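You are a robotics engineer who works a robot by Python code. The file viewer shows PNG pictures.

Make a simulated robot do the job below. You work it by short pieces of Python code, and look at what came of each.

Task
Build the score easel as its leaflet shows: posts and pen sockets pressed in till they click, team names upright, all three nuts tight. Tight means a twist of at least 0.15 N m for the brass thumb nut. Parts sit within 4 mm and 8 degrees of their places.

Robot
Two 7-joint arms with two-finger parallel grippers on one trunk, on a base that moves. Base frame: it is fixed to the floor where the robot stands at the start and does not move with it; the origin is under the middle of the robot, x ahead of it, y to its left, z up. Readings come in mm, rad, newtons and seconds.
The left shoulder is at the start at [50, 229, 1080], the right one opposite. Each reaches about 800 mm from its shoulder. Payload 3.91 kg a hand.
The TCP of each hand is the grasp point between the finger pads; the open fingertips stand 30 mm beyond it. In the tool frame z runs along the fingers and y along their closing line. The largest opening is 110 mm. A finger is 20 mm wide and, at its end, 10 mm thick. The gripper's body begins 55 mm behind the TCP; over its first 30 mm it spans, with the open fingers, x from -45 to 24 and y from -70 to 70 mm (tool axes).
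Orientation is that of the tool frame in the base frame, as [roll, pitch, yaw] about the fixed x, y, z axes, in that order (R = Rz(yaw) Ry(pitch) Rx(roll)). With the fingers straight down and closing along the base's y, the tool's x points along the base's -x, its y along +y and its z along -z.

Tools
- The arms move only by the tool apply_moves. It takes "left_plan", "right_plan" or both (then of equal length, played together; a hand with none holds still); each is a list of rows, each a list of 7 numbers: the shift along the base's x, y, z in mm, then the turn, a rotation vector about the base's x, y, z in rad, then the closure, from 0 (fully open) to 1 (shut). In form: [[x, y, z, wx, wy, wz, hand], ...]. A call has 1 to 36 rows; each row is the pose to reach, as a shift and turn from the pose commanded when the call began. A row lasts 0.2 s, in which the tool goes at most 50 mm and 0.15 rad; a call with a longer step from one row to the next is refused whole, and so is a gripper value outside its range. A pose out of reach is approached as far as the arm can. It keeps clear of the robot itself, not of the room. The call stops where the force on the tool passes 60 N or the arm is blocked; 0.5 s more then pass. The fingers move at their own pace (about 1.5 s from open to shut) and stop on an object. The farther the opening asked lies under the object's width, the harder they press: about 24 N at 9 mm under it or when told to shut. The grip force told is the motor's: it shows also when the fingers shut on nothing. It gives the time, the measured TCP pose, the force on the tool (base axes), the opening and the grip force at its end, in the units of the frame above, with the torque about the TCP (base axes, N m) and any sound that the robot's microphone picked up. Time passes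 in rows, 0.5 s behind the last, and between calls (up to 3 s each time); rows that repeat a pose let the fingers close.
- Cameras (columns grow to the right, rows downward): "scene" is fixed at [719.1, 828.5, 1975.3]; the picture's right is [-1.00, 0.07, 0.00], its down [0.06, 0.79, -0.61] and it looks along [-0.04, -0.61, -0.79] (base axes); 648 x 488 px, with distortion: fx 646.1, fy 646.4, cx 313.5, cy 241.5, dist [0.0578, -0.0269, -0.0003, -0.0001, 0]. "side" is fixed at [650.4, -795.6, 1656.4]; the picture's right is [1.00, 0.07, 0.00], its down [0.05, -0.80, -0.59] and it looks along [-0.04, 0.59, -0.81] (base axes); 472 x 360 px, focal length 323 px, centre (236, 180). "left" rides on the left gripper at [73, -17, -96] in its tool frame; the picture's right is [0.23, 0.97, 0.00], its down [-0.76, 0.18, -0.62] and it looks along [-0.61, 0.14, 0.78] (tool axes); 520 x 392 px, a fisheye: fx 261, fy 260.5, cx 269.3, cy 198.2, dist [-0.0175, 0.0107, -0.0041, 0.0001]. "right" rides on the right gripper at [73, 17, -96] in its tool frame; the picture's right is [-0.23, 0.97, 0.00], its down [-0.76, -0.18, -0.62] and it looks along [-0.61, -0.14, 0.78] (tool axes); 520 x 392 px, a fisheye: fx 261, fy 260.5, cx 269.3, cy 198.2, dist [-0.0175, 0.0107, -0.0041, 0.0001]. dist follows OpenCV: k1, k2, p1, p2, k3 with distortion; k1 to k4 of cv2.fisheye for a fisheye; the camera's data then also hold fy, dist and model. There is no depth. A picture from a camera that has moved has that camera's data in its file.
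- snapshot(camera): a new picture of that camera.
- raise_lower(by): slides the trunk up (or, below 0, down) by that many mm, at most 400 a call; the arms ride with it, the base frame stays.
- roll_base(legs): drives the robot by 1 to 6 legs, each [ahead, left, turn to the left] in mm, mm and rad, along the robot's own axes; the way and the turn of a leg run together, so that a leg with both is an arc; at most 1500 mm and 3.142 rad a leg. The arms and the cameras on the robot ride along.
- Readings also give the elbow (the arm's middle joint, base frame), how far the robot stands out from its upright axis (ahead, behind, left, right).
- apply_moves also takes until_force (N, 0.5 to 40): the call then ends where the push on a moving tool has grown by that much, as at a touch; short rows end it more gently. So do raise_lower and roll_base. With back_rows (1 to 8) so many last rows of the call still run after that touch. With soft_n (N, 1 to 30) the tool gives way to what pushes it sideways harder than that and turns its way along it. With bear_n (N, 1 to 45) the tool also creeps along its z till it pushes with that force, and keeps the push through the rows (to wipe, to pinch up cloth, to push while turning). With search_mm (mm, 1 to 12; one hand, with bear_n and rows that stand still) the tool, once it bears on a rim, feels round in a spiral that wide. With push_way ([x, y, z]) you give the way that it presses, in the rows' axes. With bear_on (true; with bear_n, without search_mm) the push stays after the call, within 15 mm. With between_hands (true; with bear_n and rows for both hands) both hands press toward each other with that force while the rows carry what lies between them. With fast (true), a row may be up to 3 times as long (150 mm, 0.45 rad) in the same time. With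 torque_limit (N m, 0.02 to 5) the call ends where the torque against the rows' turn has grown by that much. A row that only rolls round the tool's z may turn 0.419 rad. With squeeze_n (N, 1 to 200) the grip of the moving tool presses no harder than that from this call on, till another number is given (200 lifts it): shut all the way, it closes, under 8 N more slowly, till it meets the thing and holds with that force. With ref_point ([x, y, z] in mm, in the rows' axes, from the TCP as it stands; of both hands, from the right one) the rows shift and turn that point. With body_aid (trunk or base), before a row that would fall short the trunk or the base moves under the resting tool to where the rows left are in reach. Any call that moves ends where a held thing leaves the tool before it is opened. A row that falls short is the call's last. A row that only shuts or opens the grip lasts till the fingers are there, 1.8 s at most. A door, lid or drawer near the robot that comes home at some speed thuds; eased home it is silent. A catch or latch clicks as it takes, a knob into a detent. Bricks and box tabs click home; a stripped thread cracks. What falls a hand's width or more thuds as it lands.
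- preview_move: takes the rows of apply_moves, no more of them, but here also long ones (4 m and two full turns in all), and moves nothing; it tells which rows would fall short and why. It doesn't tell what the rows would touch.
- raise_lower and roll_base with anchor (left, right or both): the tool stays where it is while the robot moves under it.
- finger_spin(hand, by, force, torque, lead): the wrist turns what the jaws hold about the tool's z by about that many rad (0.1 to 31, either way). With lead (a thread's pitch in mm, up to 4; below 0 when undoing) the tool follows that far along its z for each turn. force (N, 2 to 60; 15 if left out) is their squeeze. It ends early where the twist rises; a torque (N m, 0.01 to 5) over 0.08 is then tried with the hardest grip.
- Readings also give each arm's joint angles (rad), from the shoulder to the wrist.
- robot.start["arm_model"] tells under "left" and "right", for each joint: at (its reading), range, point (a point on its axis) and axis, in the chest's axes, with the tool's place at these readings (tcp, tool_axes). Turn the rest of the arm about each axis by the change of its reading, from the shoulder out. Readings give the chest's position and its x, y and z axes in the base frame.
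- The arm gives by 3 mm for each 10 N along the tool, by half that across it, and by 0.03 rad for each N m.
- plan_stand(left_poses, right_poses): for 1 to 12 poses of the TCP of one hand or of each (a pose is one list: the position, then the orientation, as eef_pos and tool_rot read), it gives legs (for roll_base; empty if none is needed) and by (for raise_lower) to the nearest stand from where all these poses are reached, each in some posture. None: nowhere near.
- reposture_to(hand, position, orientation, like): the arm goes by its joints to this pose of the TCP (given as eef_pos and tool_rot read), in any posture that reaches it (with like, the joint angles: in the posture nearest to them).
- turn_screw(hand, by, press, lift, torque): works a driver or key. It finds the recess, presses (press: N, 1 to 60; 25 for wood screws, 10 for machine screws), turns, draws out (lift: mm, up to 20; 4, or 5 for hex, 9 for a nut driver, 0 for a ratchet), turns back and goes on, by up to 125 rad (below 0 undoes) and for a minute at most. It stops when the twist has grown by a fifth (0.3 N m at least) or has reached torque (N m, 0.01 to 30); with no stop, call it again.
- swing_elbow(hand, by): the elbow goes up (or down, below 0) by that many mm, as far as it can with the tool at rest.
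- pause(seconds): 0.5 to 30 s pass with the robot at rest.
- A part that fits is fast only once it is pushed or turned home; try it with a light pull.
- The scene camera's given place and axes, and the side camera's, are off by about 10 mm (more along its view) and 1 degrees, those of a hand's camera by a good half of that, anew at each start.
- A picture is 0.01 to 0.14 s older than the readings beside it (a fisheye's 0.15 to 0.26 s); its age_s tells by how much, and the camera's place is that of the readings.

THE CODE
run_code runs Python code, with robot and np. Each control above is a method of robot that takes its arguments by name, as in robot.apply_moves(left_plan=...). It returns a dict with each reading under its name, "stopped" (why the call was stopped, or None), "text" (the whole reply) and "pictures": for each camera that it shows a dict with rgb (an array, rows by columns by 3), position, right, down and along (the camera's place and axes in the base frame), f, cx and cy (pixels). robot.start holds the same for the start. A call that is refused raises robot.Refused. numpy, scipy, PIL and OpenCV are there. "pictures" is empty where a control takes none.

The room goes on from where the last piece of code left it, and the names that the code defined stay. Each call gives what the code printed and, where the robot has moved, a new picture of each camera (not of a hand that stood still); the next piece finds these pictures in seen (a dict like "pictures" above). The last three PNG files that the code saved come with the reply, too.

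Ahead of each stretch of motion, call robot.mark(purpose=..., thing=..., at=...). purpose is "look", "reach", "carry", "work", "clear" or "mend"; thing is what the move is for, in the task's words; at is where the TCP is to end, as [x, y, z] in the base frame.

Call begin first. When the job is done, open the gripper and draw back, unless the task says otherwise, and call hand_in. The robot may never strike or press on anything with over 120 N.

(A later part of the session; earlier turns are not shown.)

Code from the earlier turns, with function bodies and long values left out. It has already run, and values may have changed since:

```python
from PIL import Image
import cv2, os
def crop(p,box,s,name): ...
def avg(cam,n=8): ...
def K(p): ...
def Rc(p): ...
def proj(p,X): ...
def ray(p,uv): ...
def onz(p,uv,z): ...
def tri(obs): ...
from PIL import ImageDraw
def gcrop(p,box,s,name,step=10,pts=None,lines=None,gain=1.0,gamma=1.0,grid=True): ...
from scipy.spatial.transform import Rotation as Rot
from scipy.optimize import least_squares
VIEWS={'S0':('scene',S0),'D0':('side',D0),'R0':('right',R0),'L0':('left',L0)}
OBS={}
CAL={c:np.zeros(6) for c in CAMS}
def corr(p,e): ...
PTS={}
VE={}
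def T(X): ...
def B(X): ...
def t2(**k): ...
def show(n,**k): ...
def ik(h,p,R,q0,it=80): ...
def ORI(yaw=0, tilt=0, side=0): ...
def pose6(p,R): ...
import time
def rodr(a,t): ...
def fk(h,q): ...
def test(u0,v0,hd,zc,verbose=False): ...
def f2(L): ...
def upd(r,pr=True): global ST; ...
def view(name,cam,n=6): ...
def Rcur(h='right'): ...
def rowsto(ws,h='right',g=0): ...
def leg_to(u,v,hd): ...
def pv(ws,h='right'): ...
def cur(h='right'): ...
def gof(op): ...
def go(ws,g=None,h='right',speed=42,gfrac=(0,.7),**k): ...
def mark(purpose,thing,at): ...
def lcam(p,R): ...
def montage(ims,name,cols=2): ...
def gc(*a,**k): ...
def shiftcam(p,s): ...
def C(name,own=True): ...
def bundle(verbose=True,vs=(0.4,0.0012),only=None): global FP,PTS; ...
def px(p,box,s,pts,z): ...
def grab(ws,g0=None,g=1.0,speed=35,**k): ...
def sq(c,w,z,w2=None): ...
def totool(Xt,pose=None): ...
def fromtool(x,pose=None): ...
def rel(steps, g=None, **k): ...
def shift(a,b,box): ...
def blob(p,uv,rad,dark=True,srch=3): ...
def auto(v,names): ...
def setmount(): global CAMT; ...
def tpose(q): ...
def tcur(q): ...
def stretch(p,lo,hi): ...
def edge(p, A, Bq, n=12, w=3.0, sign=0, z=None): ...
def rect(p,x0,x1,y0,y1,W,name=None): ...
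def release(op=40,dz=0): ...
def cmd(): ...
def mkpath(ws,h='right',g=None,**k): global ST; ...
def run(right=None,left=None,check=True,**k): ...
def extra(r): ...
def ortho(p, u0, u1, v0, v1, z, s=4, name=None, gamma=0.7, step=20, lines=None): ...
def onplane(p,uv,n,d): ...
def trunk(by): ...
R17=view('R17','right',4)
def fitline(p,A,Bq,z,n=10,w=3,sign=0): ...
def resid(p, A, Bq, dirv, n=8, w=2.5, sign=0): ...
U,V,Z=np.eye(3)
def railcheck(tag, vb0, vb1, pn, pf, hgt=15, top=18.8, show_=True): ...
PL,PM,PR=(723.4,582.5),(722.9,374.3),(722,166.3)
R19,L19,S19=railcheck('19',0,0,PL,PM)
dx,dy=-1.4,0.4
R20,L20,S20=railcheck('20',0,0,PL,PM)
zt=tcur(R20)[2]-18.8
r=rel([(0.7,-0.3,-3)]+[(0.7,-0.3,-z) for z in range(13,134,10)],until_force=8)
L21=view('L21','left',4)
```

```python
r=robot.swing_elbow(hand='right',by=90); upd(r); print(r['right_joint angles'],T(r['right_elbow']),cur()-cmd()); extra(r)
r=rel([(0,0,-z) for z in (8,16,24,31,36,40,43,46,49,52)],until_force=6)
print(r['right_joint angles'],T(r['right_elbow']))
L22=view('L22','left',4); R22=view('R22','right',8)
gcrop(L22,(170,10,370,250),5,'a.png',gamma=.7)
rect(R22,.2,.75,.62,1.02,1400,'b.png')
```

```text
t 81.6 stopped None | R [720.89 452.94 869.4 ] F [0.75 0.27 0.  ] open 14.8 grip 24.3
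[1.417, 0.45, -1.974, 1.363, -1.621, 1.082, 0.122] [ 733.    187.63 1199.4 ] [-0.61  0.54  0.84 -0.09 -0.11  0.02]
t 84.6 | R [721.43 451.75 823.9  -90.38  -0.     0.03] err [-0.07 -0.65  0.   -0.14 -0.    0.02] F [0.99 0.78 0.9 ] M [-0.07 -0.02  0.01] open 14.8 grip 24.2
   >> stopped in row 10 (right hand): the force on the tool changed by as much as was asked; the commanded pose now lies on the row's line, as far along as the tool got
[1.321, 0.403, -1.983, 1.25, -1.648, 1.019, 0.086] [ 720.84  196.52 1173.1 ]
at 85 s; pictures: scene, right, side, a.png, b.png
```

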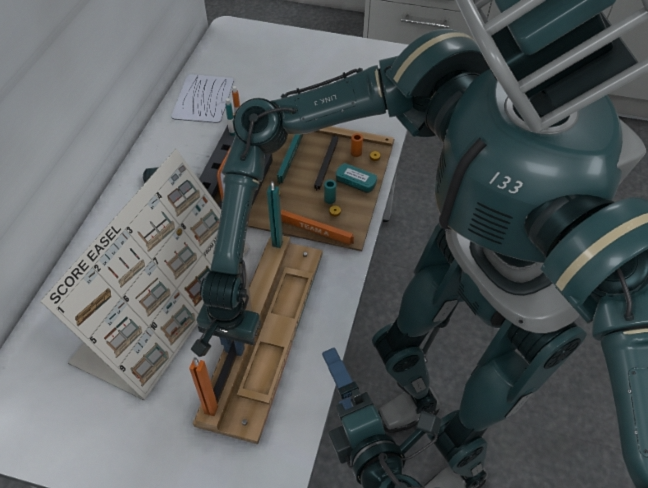

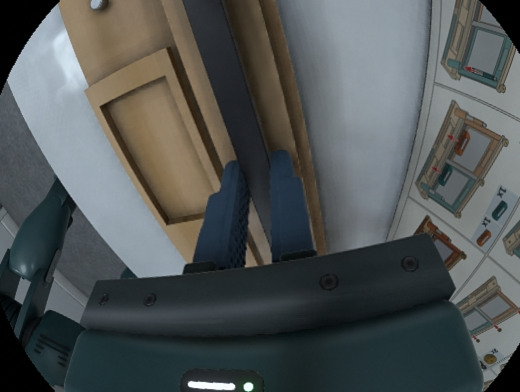

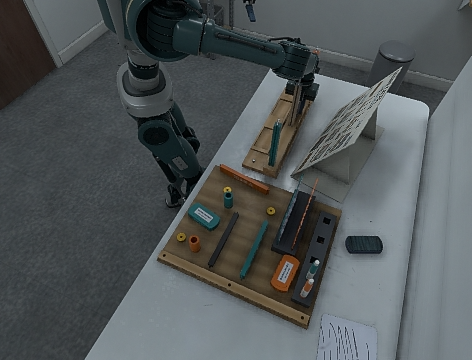

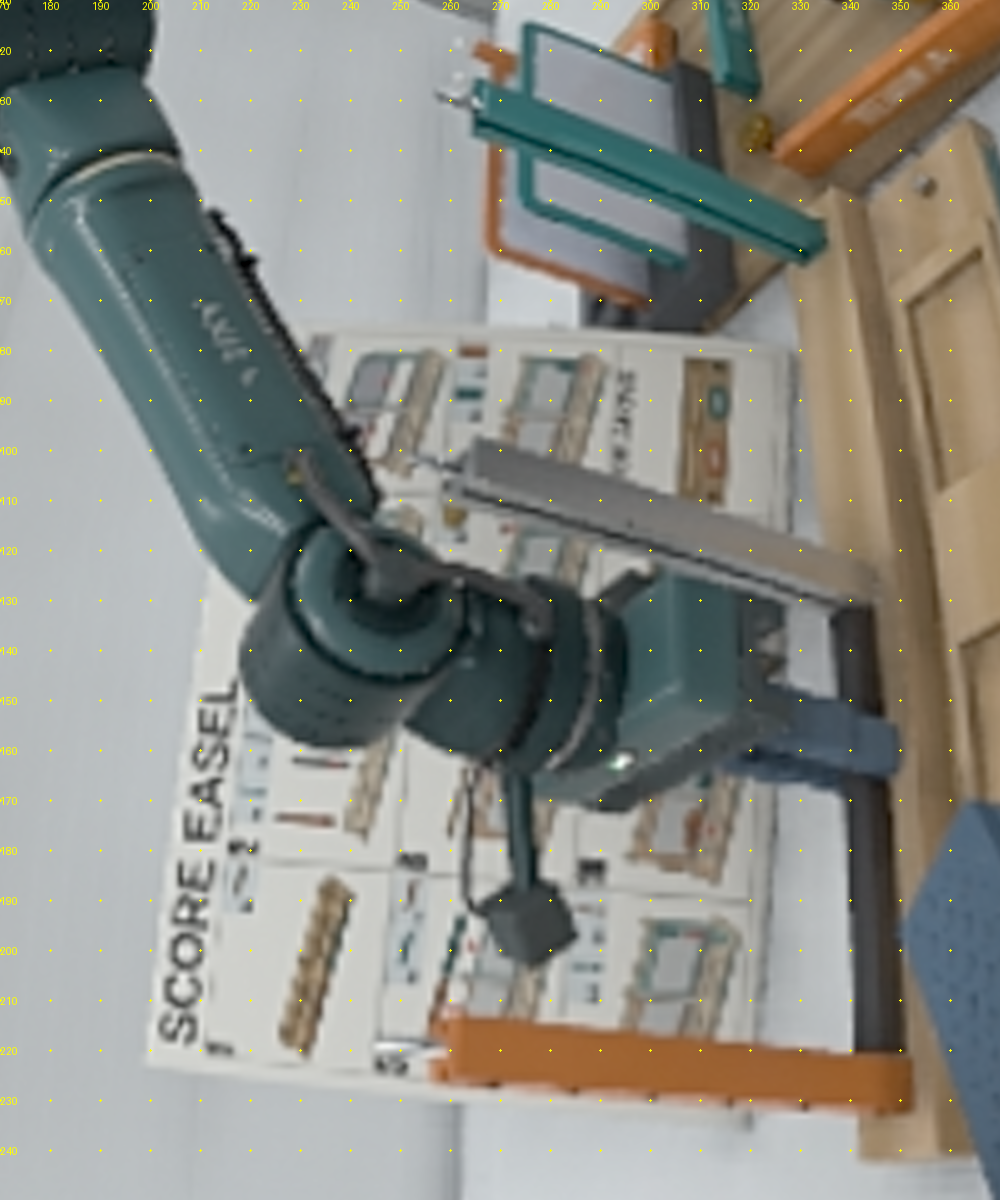

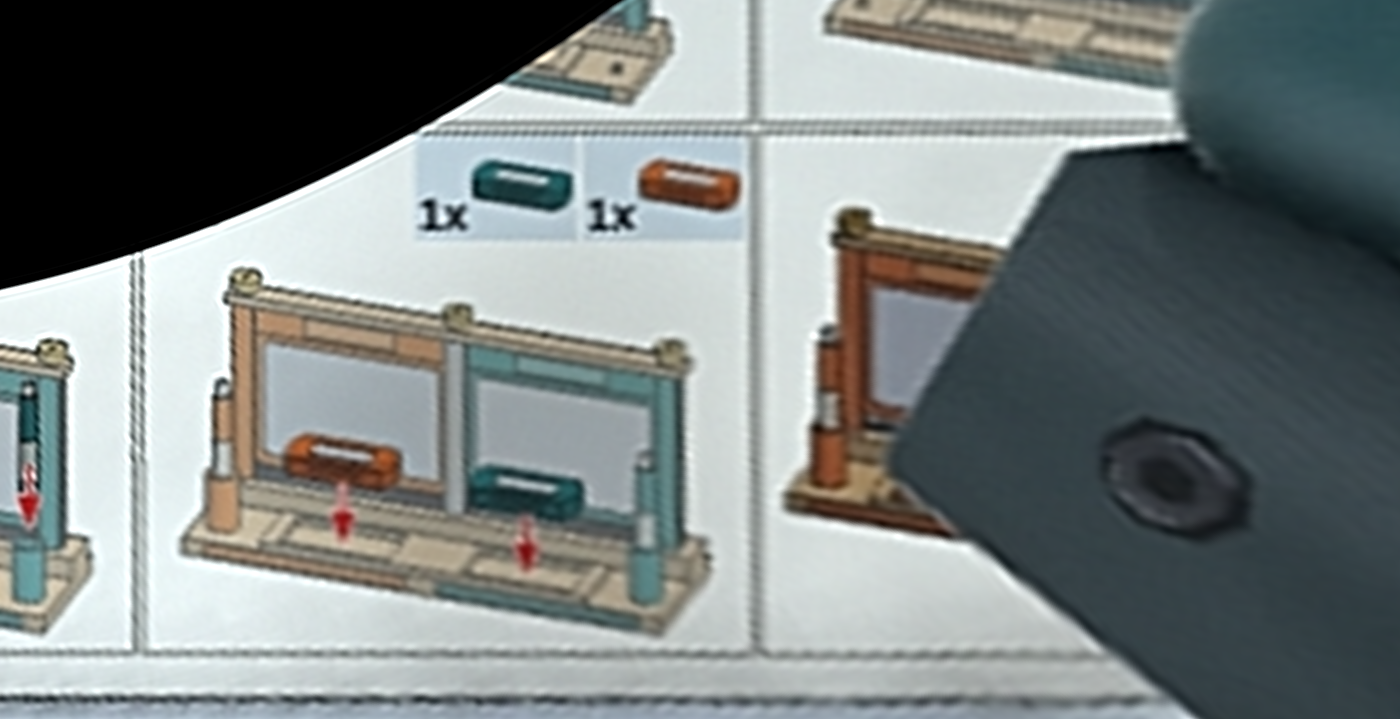

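```python
c=cmd(); mark('clear','black rail',(c[0],c[1],1045))
release(30)
mark('reach','black rail',(686,-170,792.5))
w=[(c[0],c[1],900,-90.2),(c[0],c[1],1015,-90.2),(715,400,1052,-90.2),(700,120,1050,-90.3),(690,-40,990,-90.3),(686,-160,880,-90.3),(686,-170,835,-90.3)]
r=go(w)
print(r['right_joint angles'],T(r['right_elbow']))
R23=view('R23','right',4); print(tcur(R23))
ortho(R23,640,810,-270,-30,772,5,'a.png')
```

```text
t 85.1 | R [723.34 452.34 825.   -90.38  -0.     0.03] err [ 1.84 -0.07  1.1  -0.14 -0.    0.02] F [-0.35  0.09  0.  ] M [ 0.   -0.01 -0.02] open 30.1 grip 0.0
t 90.3 | R [ 686.2  -170.57  833.8   -90.32   -0.      0.03] err [ 0.17 -0.51 -1.06 -0.02 -0.    0.03] F [ 0.03 -0.09 -0.2 ] M [ 0.02 -0.02  0.  ] open 30.1 grip 0.1
[1.663, 2.274, -2.382, 1.745, -1.805, 0.859, -1.25] [ 469.34 -221.08 1223.7 ]
[ 686.39 -171.37  832.69  -90.47   -0.11   -0.03]
at 90 s; pictures: scene, right, side, a.png
```

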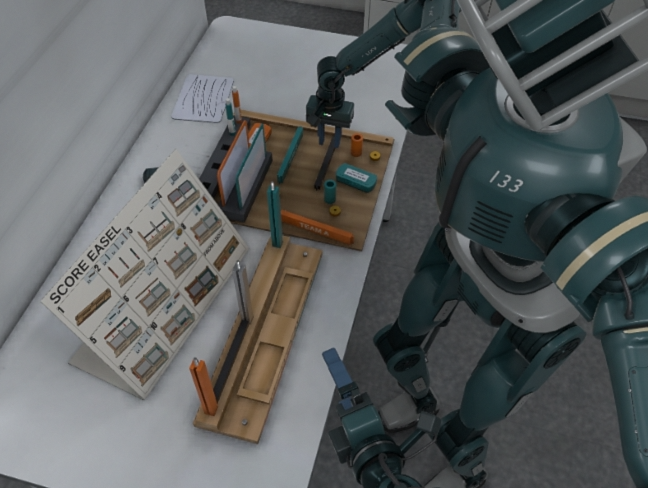

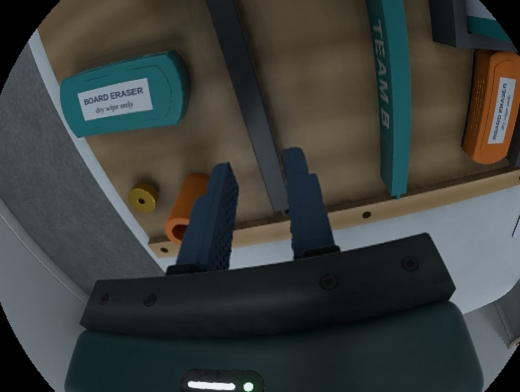

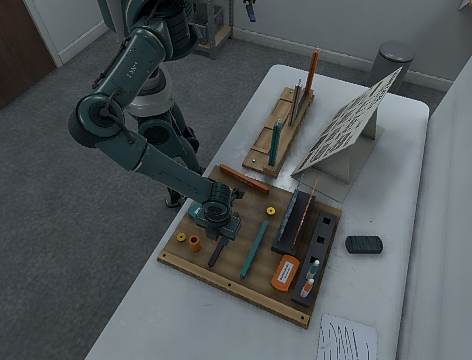

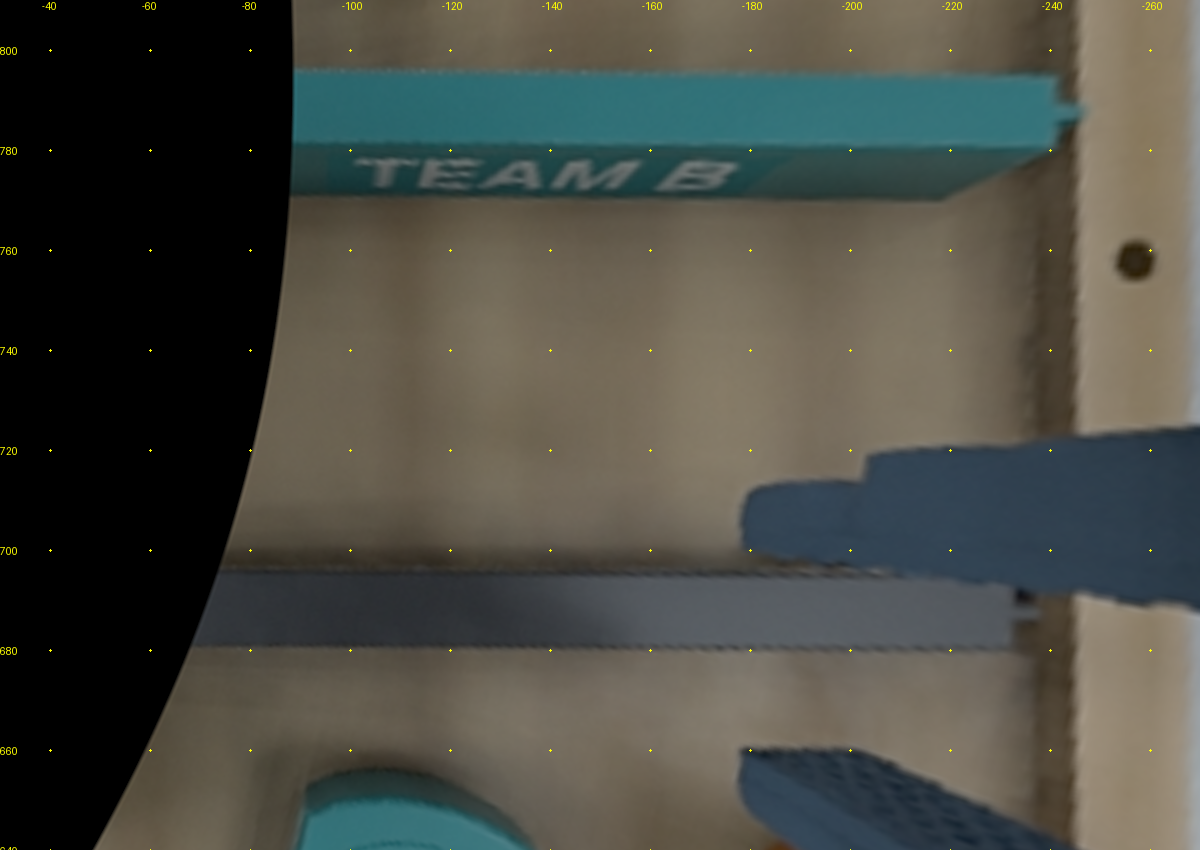

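```python
auto('R23',['nut1','cap1','cap2'])
auto('R16',['nut1','nut2','sockT','cap3'])
t0=time.time(); bundle(vs=(0.9,0.002)); setmount(); print(time.time()-t0, CAMT[0])
R23=C('R23'); print(tcur(R23),tcur(C('R16')))
```

```text
R23 nut1 [141.1 200.8] [ 3.67 -3.03]
R23 cap1 [163.8 249.7] [ 2.72 -3.32]
R23 cap2 [366.2 214.5] [ 0.17 -3.63]
R16 nut1 [132.9 244. ] [ 0.33 -1.47]
R16 nut2 [65.4 24.2] [ 2.23 -0.87]
R16 sockT [71.  73.2] [ 3.03 -1.75]
R16 cap3 [485.9 216.9] [-0.87 -1.32]
scene [ 5.23 -1.77  5.65] [-0.18, -0.18, 0.48] sd [3.67 4.09 2.78]
side [0.72 0.65 0.15] [-0.39, 0.55, -0.5] sd [2.52 2.07 1.71]
right [ 5.36 -3.79 -6.88] [-0.27, -0.18, 0.78] sd [0.26 0.53 1.  ]
left [ 5.54 -0.06  7.13] [0.02, -0.16, -0.37] sd [0.42 0.58 0.91]
stands {0: ([1.8, -0.1], -0.19), 1: ([1.2, 1.6], -0.09)} FP [ 9.74  1.25 28.95]
cap1 [ 551.14 -264.17  767.7 ] [0.89 0.8  1.15]
cap2 [ 758.85 -265.03  767.69] [0.72 0.78 1.16]
cap3 [ 967.71 -265.59  767.73] [0.72 0.9  1.16]
holeL [723.43 582.79 792.17] [0.9  0.83 1.  ]
holeM [722.97 374.33 792.2 ] [0.69 0.72 0.99]
holeR [722.06 166.13 792.15] [0.56 0.64 0.99]
nut1 [ 568.41 -194.61  772.49] [0.76 0.72 1.08]
nut2 [622.69  15.98 772.54] [0.58 0.63 1.05]
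nut3 [781.88   0.44 772.53] [0.63 0.7  1.08]
pegL [657.1  583.05 776.29] [0.84 0.78 0.99]
pegR [656.01 166.41 776.28] [0.6  0.66 0.99]
penO [ 950.99 -214.95  896.61] [0.67 0.88 1.21]
penT [ 950.78 -164.67  896.61] [0.64 0.8  1.22]
sockO [ 620.63 -203.33  813.97] [0.73 0.7  1.06]
sockT [646.87 -26.16 813.92] [0.58 0.59 1.04]
studG [ 951.04 -110.79  984.85] [0.57 0.72 1.08]
studO [951.31 -40.07 984.86] [0.53 0.65 1.08]
studT [951.09  30.45 984.79] [0.49 0.59 1.08]
trayc [534.66 106.51 753.2 ] [0.7  0.74 1.25]
S0 rms 0.10 [] 
D0 rms 0.17 [] 
R0 rms 0.15 [] (array([ 0.06, -0.42,  0.25]), array([0.06, 0.03, 0.07]))
L0 rms 0.15 [] (array([-0.15, -0.32,  0.74]), array([0.03, 0.09, 0.01]))
R1 rms 0.22 [] (array([ 0.17, -0.18,  0.07]), array([-0.05,  0.05,  0.01]))
L1 rms 0.05 [] (array([-0.17,  0.05,  0.04]), array([-0.01, -0.02, -0.  ]))
R2 rms 0.15 [] (array([-0.85, -0.09, -0.22]), array([ 0.01, -0.08,  0.12]))
R3 rms 0.17 [] (array([0.7 , 0.17, 1.29]), array([ 0.04, -0.03,  0.02]))
L3 rms 0.22 [] (array([ 0.7 ,  0.99, -0.13]), array([-0.04, -0.06, -0.02]))
R8 rms 0.09 [] (array([-0.9, -0.5, -0.4]), array([ 0.09, -0.09, -0.02]))
R4 rms 0.06 [] (array([ 0.57, -0.25, -0.09]), array([-0.07,  0.11, -0.09]))
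R5 rms 0.04 [] (array([-0.2 ,  0.3 ,  0.08]), array([-0.03, -0.02, -0.01]))
R12 rms 0.12 [] (array([ 0.36,  0.03, -1.35]), array([-0.07, -0.06, -0.08]))
R9 rms 0.06 [] (array([ 0.45, -0.66,  0.94]), array([0.06, 0.11, 0.07]))
R23 rms 0.11 [] (array([-1.08,  1.84, -2.29]), array([-0.11, -0.08,  0.01]))
R16 rms 0.13 [] (array([-0.05,  0.91, -0.42]), array([ 0.02,  0.03, -0.05]))
fingR3 rms 0.23 [] 
fingL3 rms 0.37 [] 
3.2157673835754395 [ 78.23  23.94 -99.3 ]
[ 685.12 -171.27  835.79  -90.53   -0.02   -0.11] [ 728.54 -120.78  835.29  -90.08    0.07    0.04]
at 90 s; pictures: none, as the robot has not moved
```

```python
def reg(v,obs=None,names=None,vs=(1.2,0.0025),XP=None):
    # refine one hand view against known points
    if names: auto(v,names)
    o=dict(OBS.get(v,{})); o.update(obs or {}); c,p=VIEWS[v]; PP=dict(PTS); PP.update(XP or {}); ns=[n for n in o if n in PP]
    f=lambda e:np.r_[(proj(corr(p,CAL[c]+e),[PP[n] for n in ns])-np.array([o[n] for n in ns])).ravel()/.3,e/np.array([vs[0]]*3+[vs[1]]*3)]
    s=least_squares(f,np.zeros(6),x_scale=[1]*3+[.002]*3,loss='soft_l1',f_scale=2); VE[v]=s.x; print(v,'reg',s.x[:3],np.degrees(s.x[3:]),'res',np.round(s.fun[:-6]*.3,1)); return C(v)
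R16=C('R16'); zr=771.3
print('rail2 far',resid(R16,(720,-185,zr),(723,-185,zr),V,4),'rail1 near',resid(R16,(681,-50,zr),(692,-50,zr),V,4),'rail1 far',resid(R23,(680.5,-235,zr),(683.5,-235,zr),V,4))
print(resid(R23,(679,-90,zr),(679,-130,zr),U),resid(R23,(679,-180,zr),(679,-220,zr),U))
tc=tcur(R23); print(tc,cmd())
```

```text
rail2 far (-2.0, 0.25) rail1 near (-0.76, 0.25) rail1 far (-0.83, 0.08)
(-0.5, 0.11) (-1.4, 0.19)
[ 685.12 -171.27  835.79  -90.53   -0.02   -0.11] [ 686.02 -170.07  834.86  -90.3     0.      0.  ]
at 90 s; pictures: none, as the robot has not moved
```

```python
r=grab([(685.8,-169.5,815,-90.45),(685.8,-169.5,792,-90.45)],g0=gof(27),speed=25)
R24=view('R24','right',4); print(tcur(R24))
def match(a,b,X,half=8):
    # pixel of table point X in view b, found by warping view a through the horizontal plane at X
    s=2.0; g=np.arange(-half,half+.01,1/s); g2=np.arange(-half-5,half+5.01,1/s)
    def patch(p,g):
        uu,vv=np.meshgrid(X[0]+g,X[1]+g); uv=proj(p,B(np.c_[uu.ravel(),vv.ravel(),np.full(uu.size,X[2])])).astype(np.float32).reshape(len(g),len(g),2)
        return cv2.remap(cv2.cvtColor(p['f32'],cv2.COLOR_RGB2GRAY),uv[...,0],uv[...,1],cv2.INTER_CUBIC)
    A,Bq=patch(a,g),patch(b,g2); M=cv2.matchTemplate(Bq,A,cv2.TM_CCOEFF_NORMED); M=cv2.resize(M,None,fx=5,fy=5,interpolation=cv2.INTER_CUBIC)
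    j,i=np.unravel_index(M.argmax(),M.shape); d=(np.array([i,j])-2)/5/s-5
    return d,M.max()
print('eraser label shift R23->R24',match(R23,R24,(612,-106,781),12),'hdr',match(R23,R24,(775,-140,772),10))
print('rail in hand vs first',shift(R17,R24,(175,0,235,60)))
c=cmd(); mark('carry','black rail',(722,244,824))
r=go([(c[0],c[1],835,-90.4),(700,-120,970,-90.2),(716,20,1055,-90.2),(721.8,200,1062,-90.2),(721.8,244,1048,-90.2),(721.8,244,1015,-90.2)])
print(r['right_joint angles'],T(r['right_elbow']))
PL,PM,PR=[tuple(T(PTS[k])[:2]) for k in('holeL','holeM','holeR')]
R25,L25,S25=railcheck('25',0,0,PM,PR,hgt=12,top=20)
```

```text
t 92.2 | R [ 686.68 -169.87  792.8   -90.32   -0.      0.09] err [ 0.78 -0.32  0.7   0.12  0.    0.08] F [ 0.46 -0.68  0.  ] M [-0.02  0.02 -0.01] open 15.0 grip 24.2
[ 686.02 -170.85  793.2   -90.4    -0.03   -0.03]
eraser label shift R23->R24 (array([-2.7,  0.2]), np.float32(0.9749506)) hdr (array([ 1.7, -0.3]), np.float32(0.5105138))
rail in hand vs first [ 0.82 -0.04  0.96]
t 96.1 | R [ 723.32  245.81 1015.    -90.32   -0.      0.09] err [ 1.34  1.59  0.   -0.1  -0.    0.08] F [ 0.51 -0.24 -0.7 ] M [-0.   -0.02  0.02] open 15.0 grip 24.4
[1.354, 1.26, -1.497, 2.15, -1.7, 1.496, 0.059] [ 718.28  -50.6  1230.9 ]
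[ 722.57  244.67 1013.68  -90.4    -0.04    0.01]
R: beam back (-1.23, 0.11) (-1.48, 0.26) rail -u (-0.45, 0.1)  => rail-beam du 0.78
S: rail (1.81, 0.03) (1.4, 0.02) near post (0.0, 0.49) (0.53, 0.17)
L: rail near (1.65, 2.29) far (-1.15, 0.0) near post (-1.22, 0.35) far post (-4.16, 0.04)
at 96 s; pictures: scene, right, side, a.png
```

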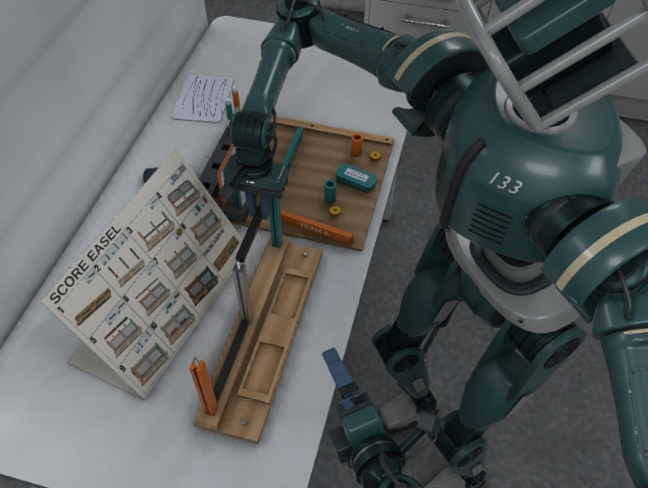

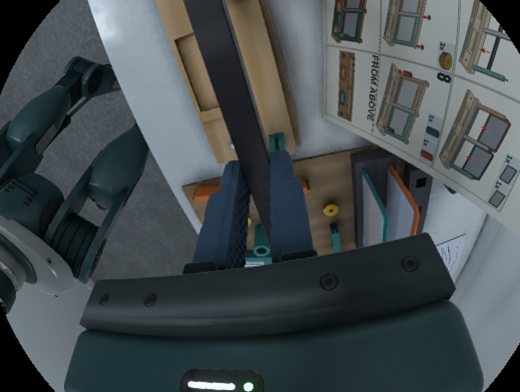

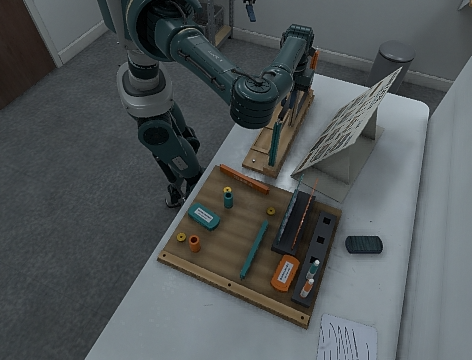

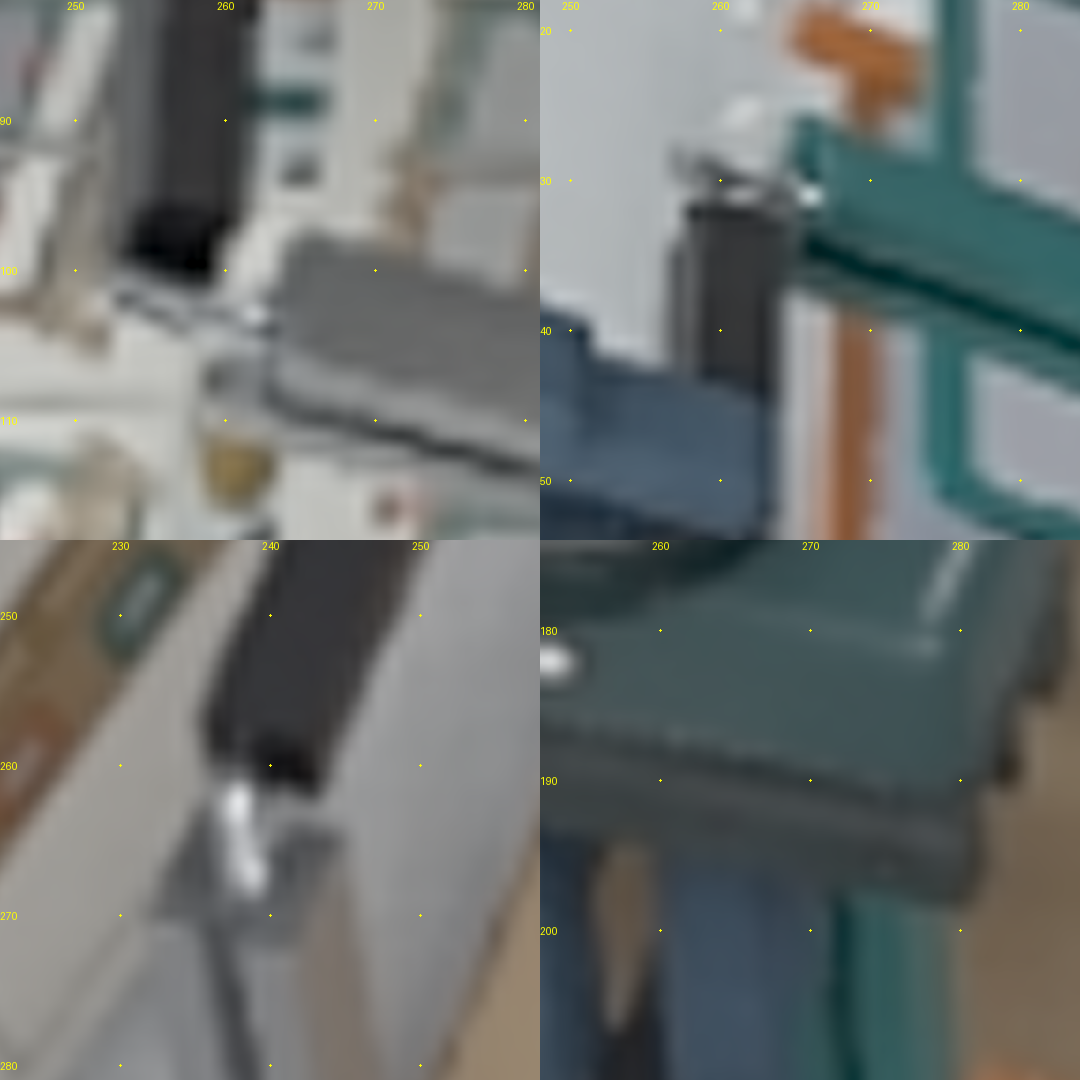

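```python
for v,pp in(('R18',PM),('R19',PM),('R20',PM),('R25',PR)):
    p=C(v); tc=tcur(p); d=resid(p,(pp[0]-8,pp[1]+10.5,792.3),(pp[0]+8,pp[1]+10.5,792.3),V,8,2.5)
    lever=Rot.from_euler('y',0).as_matrix()
    print(v,d,'TCP-foot',tc[1]-(pp[1]+10.5+d[0]),'tcp z',tc[2])
gcrop(R25,(250,115,300,165),12,'b.png',gamma=.7,lines=sq(PR,21,792.3))
```

```text
R18 (2.53, 0.45) TCP-foot 62.388645817671375 tcp z 1016.5943000035417
R19 (0.73, 0.22) TCP-foot 66.14218390283247 tcp z 1008.3042742671288
R20 (1.38, 0.32) TCP-foot 65.96751443016069 tcp z 1001.0726402547672
R25 (2.38, 0.11) TCP-foot 65.66251293317586 tcp z 1013.6768542750954
at 96 s; pictures: b.png
```

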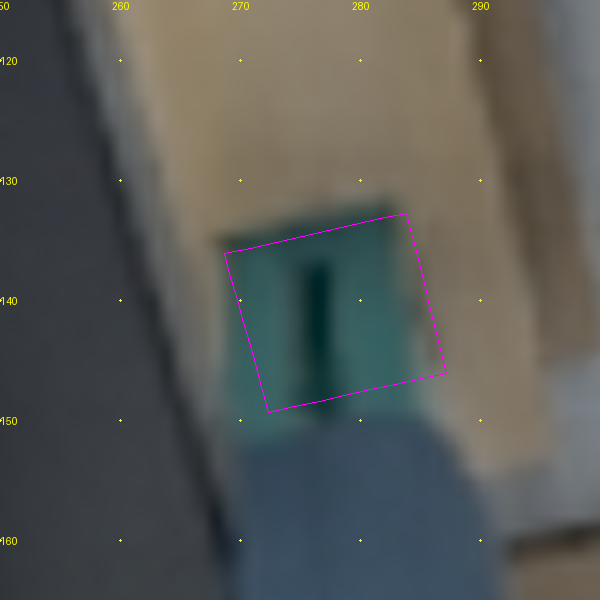

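```python
dx,dy=-0.5,-0.1
r=rel([(dx,dy,-2),(dx,dy,-4)]+[(dx,dy,-z) for z in range(7,24,3)],until_force=4)
```

```text
t 98.0 | R [722.45 242.62 992.8  -90.38  -0.     0.03] err [ 0.97 -1.49 -0.2  -0.16 -0.    0.02] F [-0.57  0.11 -0.7 ] M [-0.03 -0.   -0.01] open 15.0 grip 23.8
at 98 s; pictures: scene, right, side
```

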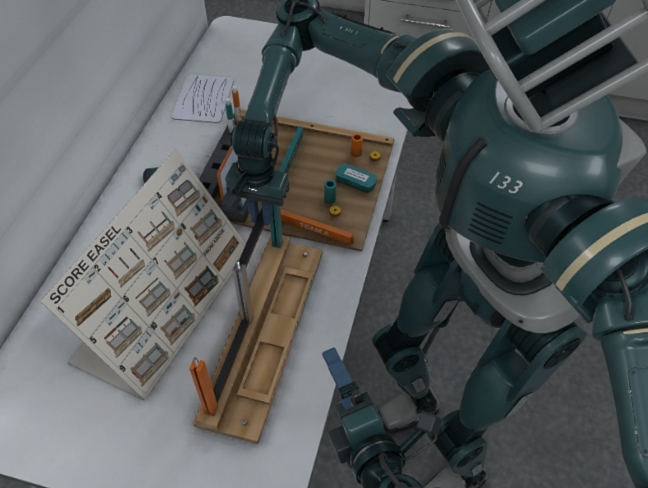

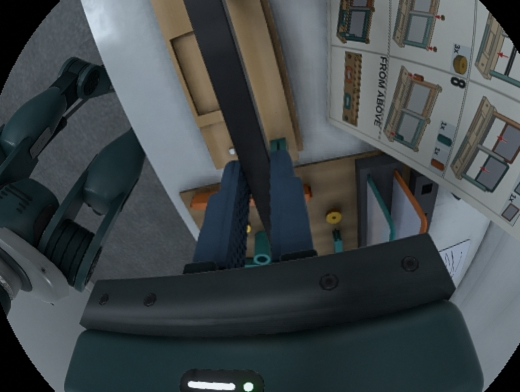

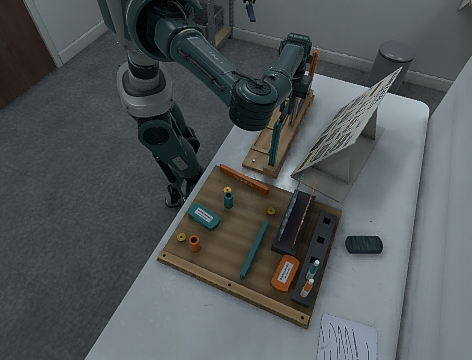

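```python
R26=view('R26','right',2); sh=shift(R25,R26,(205,20,250,100)); print(sh); assert abs(sh[0])<1.5
r=rel([(0,0,-z) for z in range(10,131,10)],until_force=8)
e=T(r['right_elbow']); print(e)
if r['stopped'] is None and e[2]>1160:
    r=rel([(0,0,-z) for z in (8,16,24,30,34,37,40,43,46)],until_force=6); print(T(r['right_elbow']))
L26=view('L26','left',4)
gcrop(L26,(190,0,370,150),6,'a.png',gamma=.7)
```

```text
[ 0.02 -0.13  1.  ]
t 103.7 | R [721.34 242.75 863.2  -90.38  -0.     0.03] err [-0.12 -1.2   0.18 -0.14 -0.    0.02] F [-0.15 -0.48 -1.2 ] M [-0.04  0.02  0.  ] open 15.0 grip 24.1
[ 723.87  -30.18 1181.3 ]
t 106.2 | R [722.13 244.1  826.1  -90.32  -0.     0.09] err [ 0.67  0.15 -0.   -0.09 -0.    0.08] F [ 0.37 -0.72  0.7 ] M [ 0.   -0.01 -0.01] open 15.0 grip 24.0
   >> stopped in row 8 (right hand): the force on the tool changed by as much as was asked; the commanded pose now lies on the row's line, as far along as the tool got
[ 722.51  -15.25 1164.8 ]
at 106 s; pictures: scene, right, side, a.png
```

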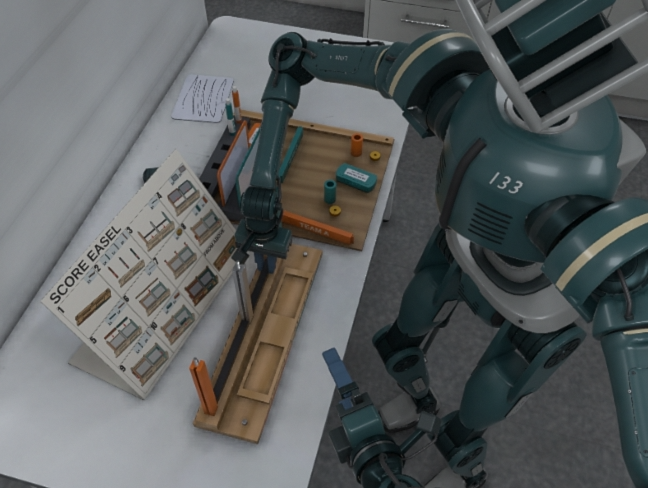

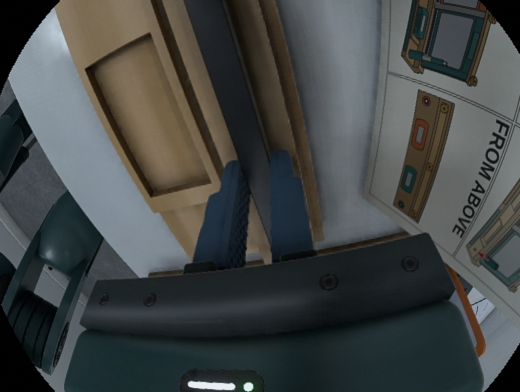

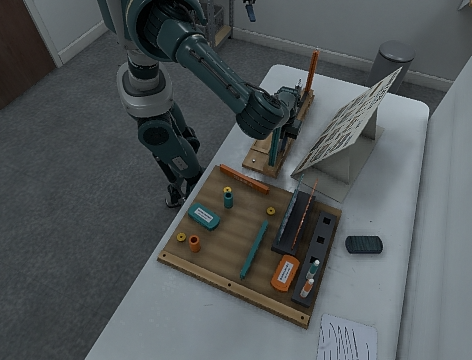

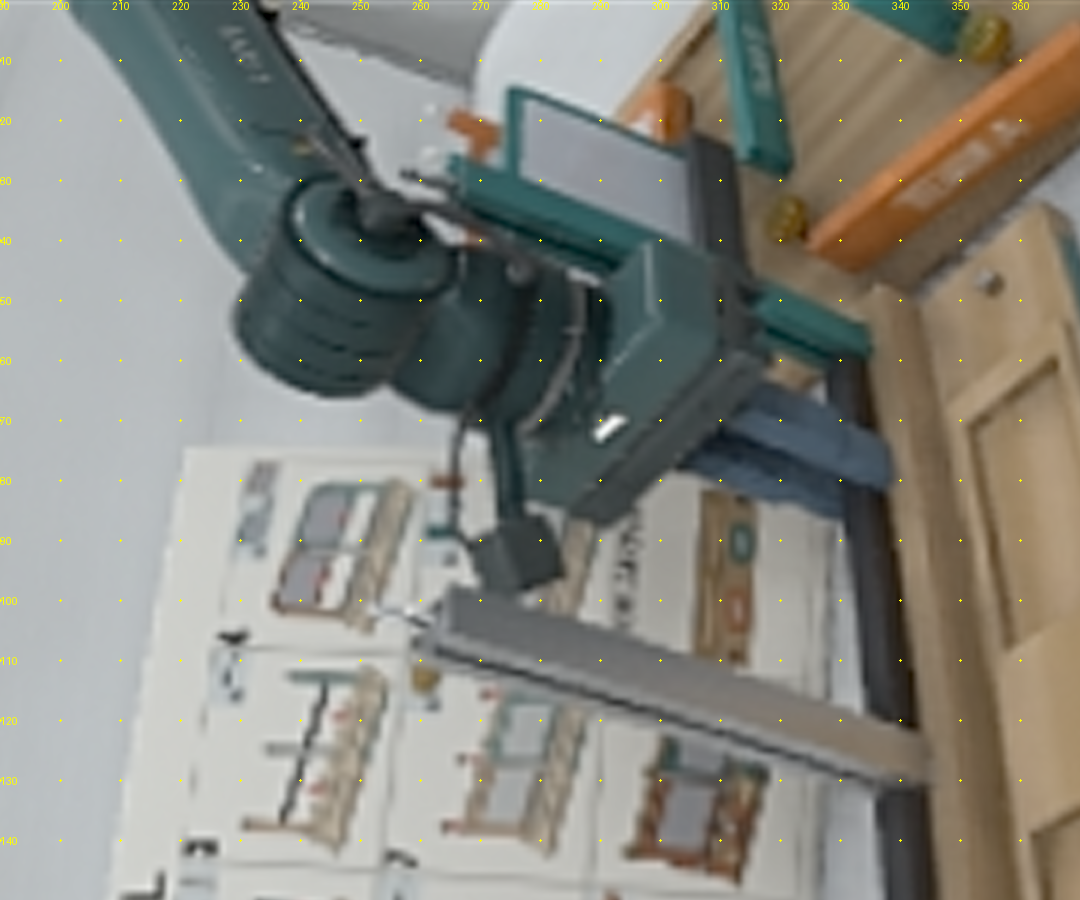

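```python
def front(p,u,v0,v1,z0,z1,s=4,gamma=.7,step=20):
    W,H_=int((v1-v0)*s),int((z1-z0)*s); vv,zz=np.meshgrid(v1-np.arange(W)/s,z1-np.arange(H_)/s)
    uv=proj(p,B(np.c_[np.full(vv.size,u),vv.ravel(),zz.ravel()])).astype(np.float32).reshape(H_,W,2)
    w=cv2.remap(p['f32'],uv[...,0],uv[...,1],cv2.INTER_CUBIC); im=Image.fromarray((255*(np.clip(w,0,255)/255)**gamma).astype(np.uint8)); d=ImageDraw.Draw(im)
    for v in range(int(np.ceil(v0/step))*step,int(v1),step):
        d.text(((v1-v)*s-8,0),str(v),fill=(255,255,0))
        for z in range(int(np.ceil(z0/step))*step,int(z1),step): X,Y=(v1-v)*s,(z1-z)*s; d.point([(X,Y),(X+1,Y),(X-1,Y),(X,Y+1),(X,Y-1)],fill=(255,255,0))
    for z in range(int(np.ceil(z0/step))*step,int(z1),step): d.text((0,(z1-z)*s-5),str(z),fill=(255,255,0))
    return im
montage([ortho(C(v),815,905,-125,105,899,5.5) for v in('R3','R12')],'a.png',1)
montage([front(C('R1'),837,-130,110,750,920,3),front(C('R2'),837,-130,110,750,920,3),front(C('R3'),882,-130,110,750,920,3),front(C('R12'),882,-130,110,750,920,3)],'b.png',2)
```

```text
at 106 s; pictures: a.png, b.png
```

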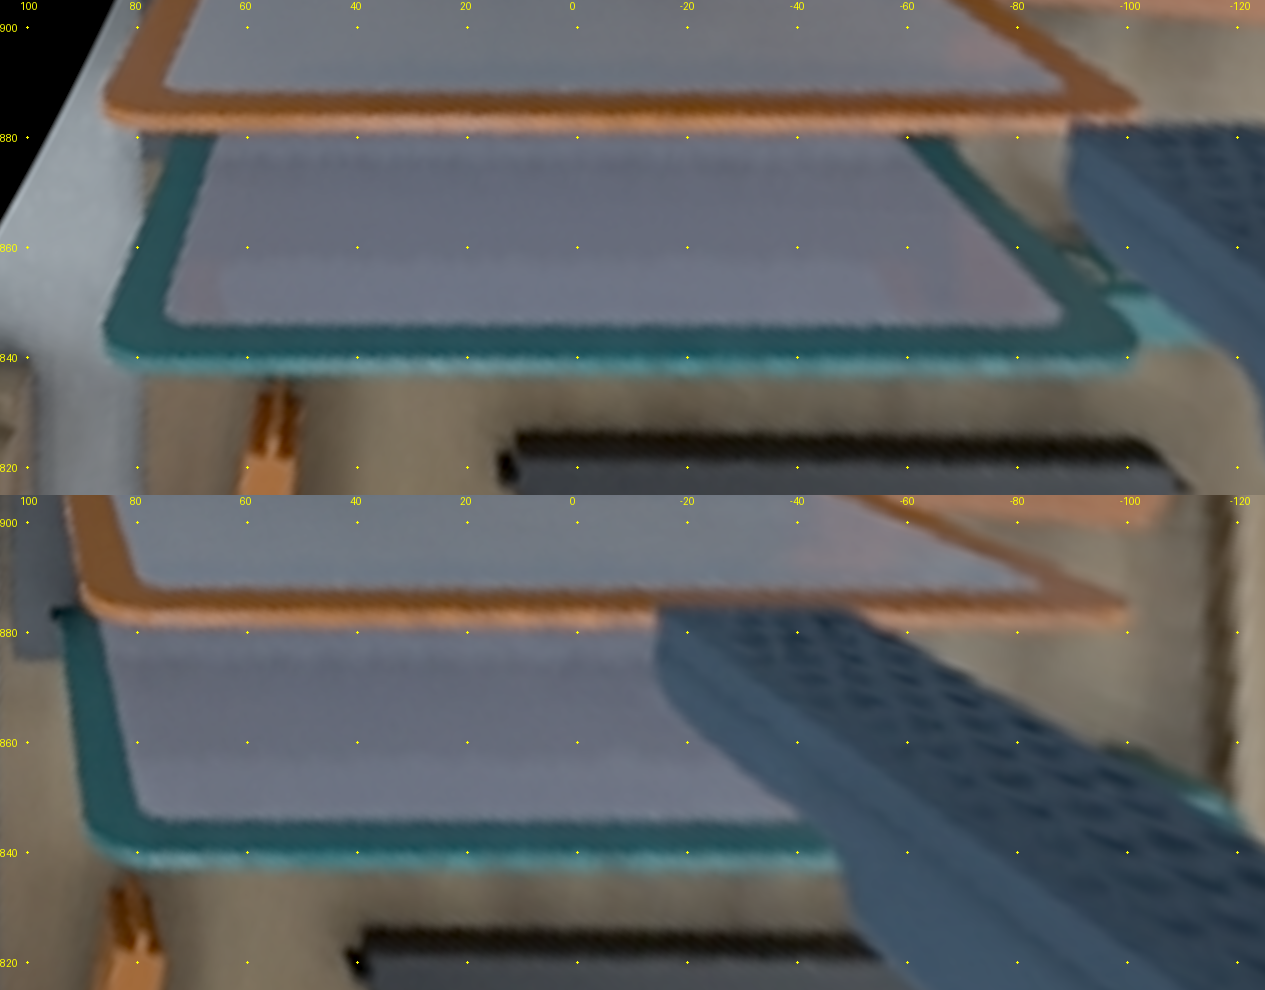

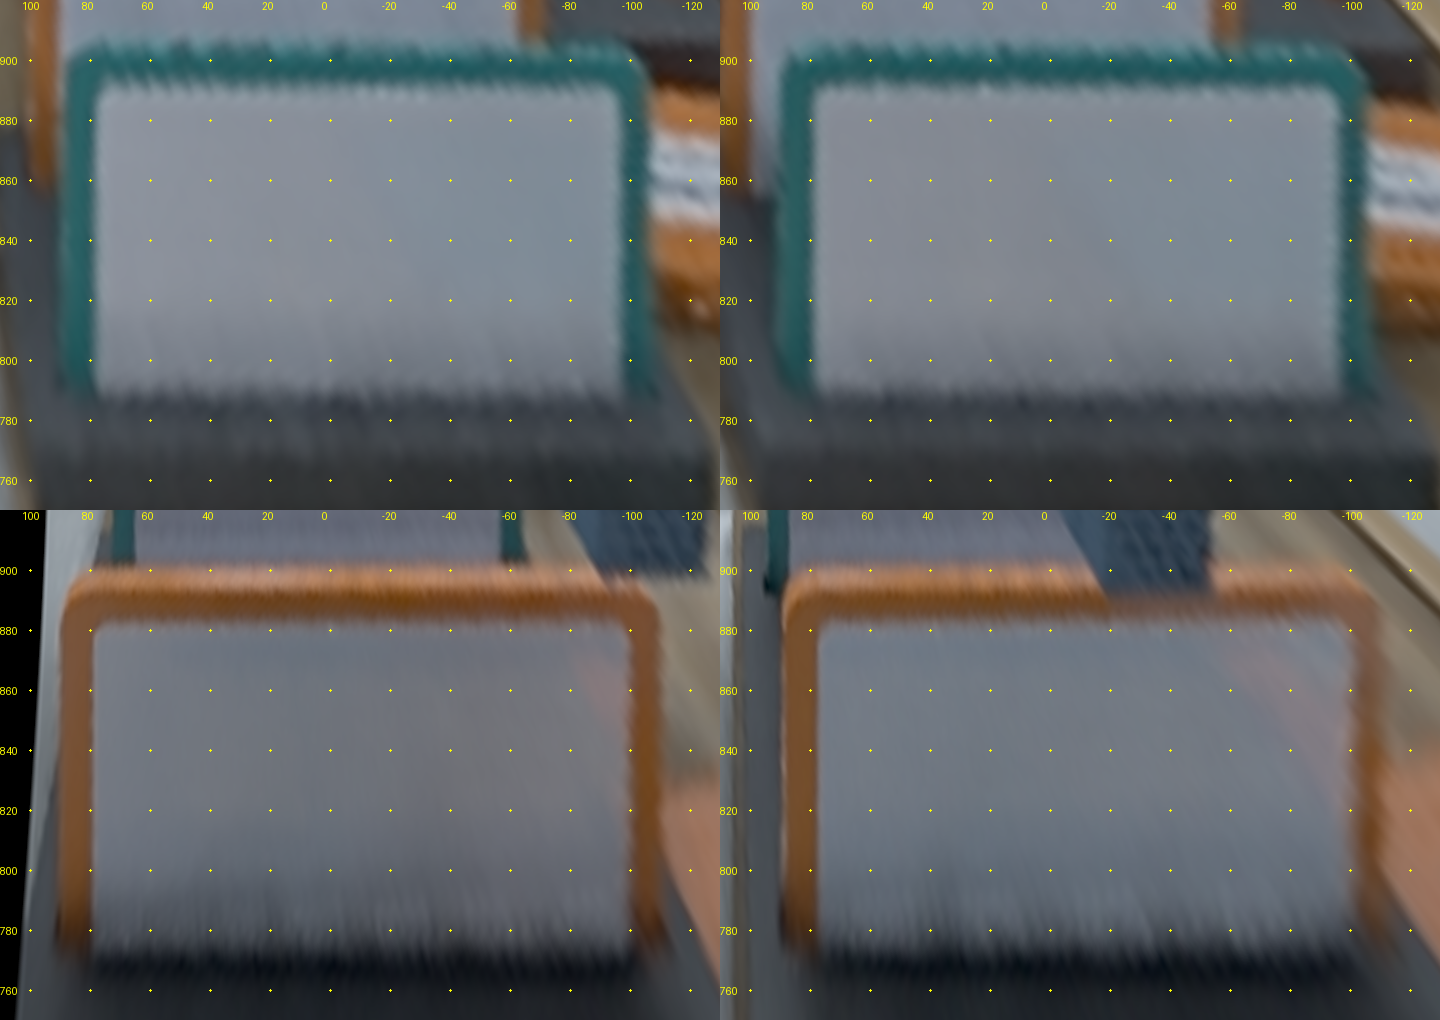

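```python
c=cmd(); mark('clear','black rail',(c[0],c[1],1045))
release(28)
mark('reach','orange board',(882.7,-9.7,900))
w=[(c[0],c[1],900,-90.2),(c[0],c[1],1015,-90.2),(745,210,1052,-90.2),(830,60,1045,-90.1),(882.7,-9.7,985,-90.1),(882.7,-9.7,945,-90.1)]
r=go(w)
print(r['right_joint angles'],T(r['right_elbow']))
R27=view('R27','right',4); print(tcur(R27))
gcrop(R27,(0,0,400,290),3.3,'a.png',gamma=.7,pts=np.array(list(PTS.values())),step=20)
```

```text
t 106.8 | R [721.82 244.09 826.4  -90.32  -0.     0.03] err [ 0.35  0.14  0.3  -0.09 -0.    0.02] F [ 0.51 -0.24  0.1 ] M [-0.    0.01  0.  ] open 28.0 grip 0.1
t 110.6 | R [880.99  -7.67 946.3  -90.32  -0.     0.03] err [-1.51  1.79  1.14 -0.19 -0.    0.03] F [-0.44 -0.26 -0.5 ] M [-0.01 -0.01 -0.02] open 28.0 grip 0.1
[1.169, 1.663, -1.58, 1.553, -1.524, 1.162, -0.953] [ 646.26 -151.32 1254.3 ]
[881.36  -9.08 945.85 -90.46  -0.01  -0.09]
at 111 s; pictures: scene, right, side, a.png
```

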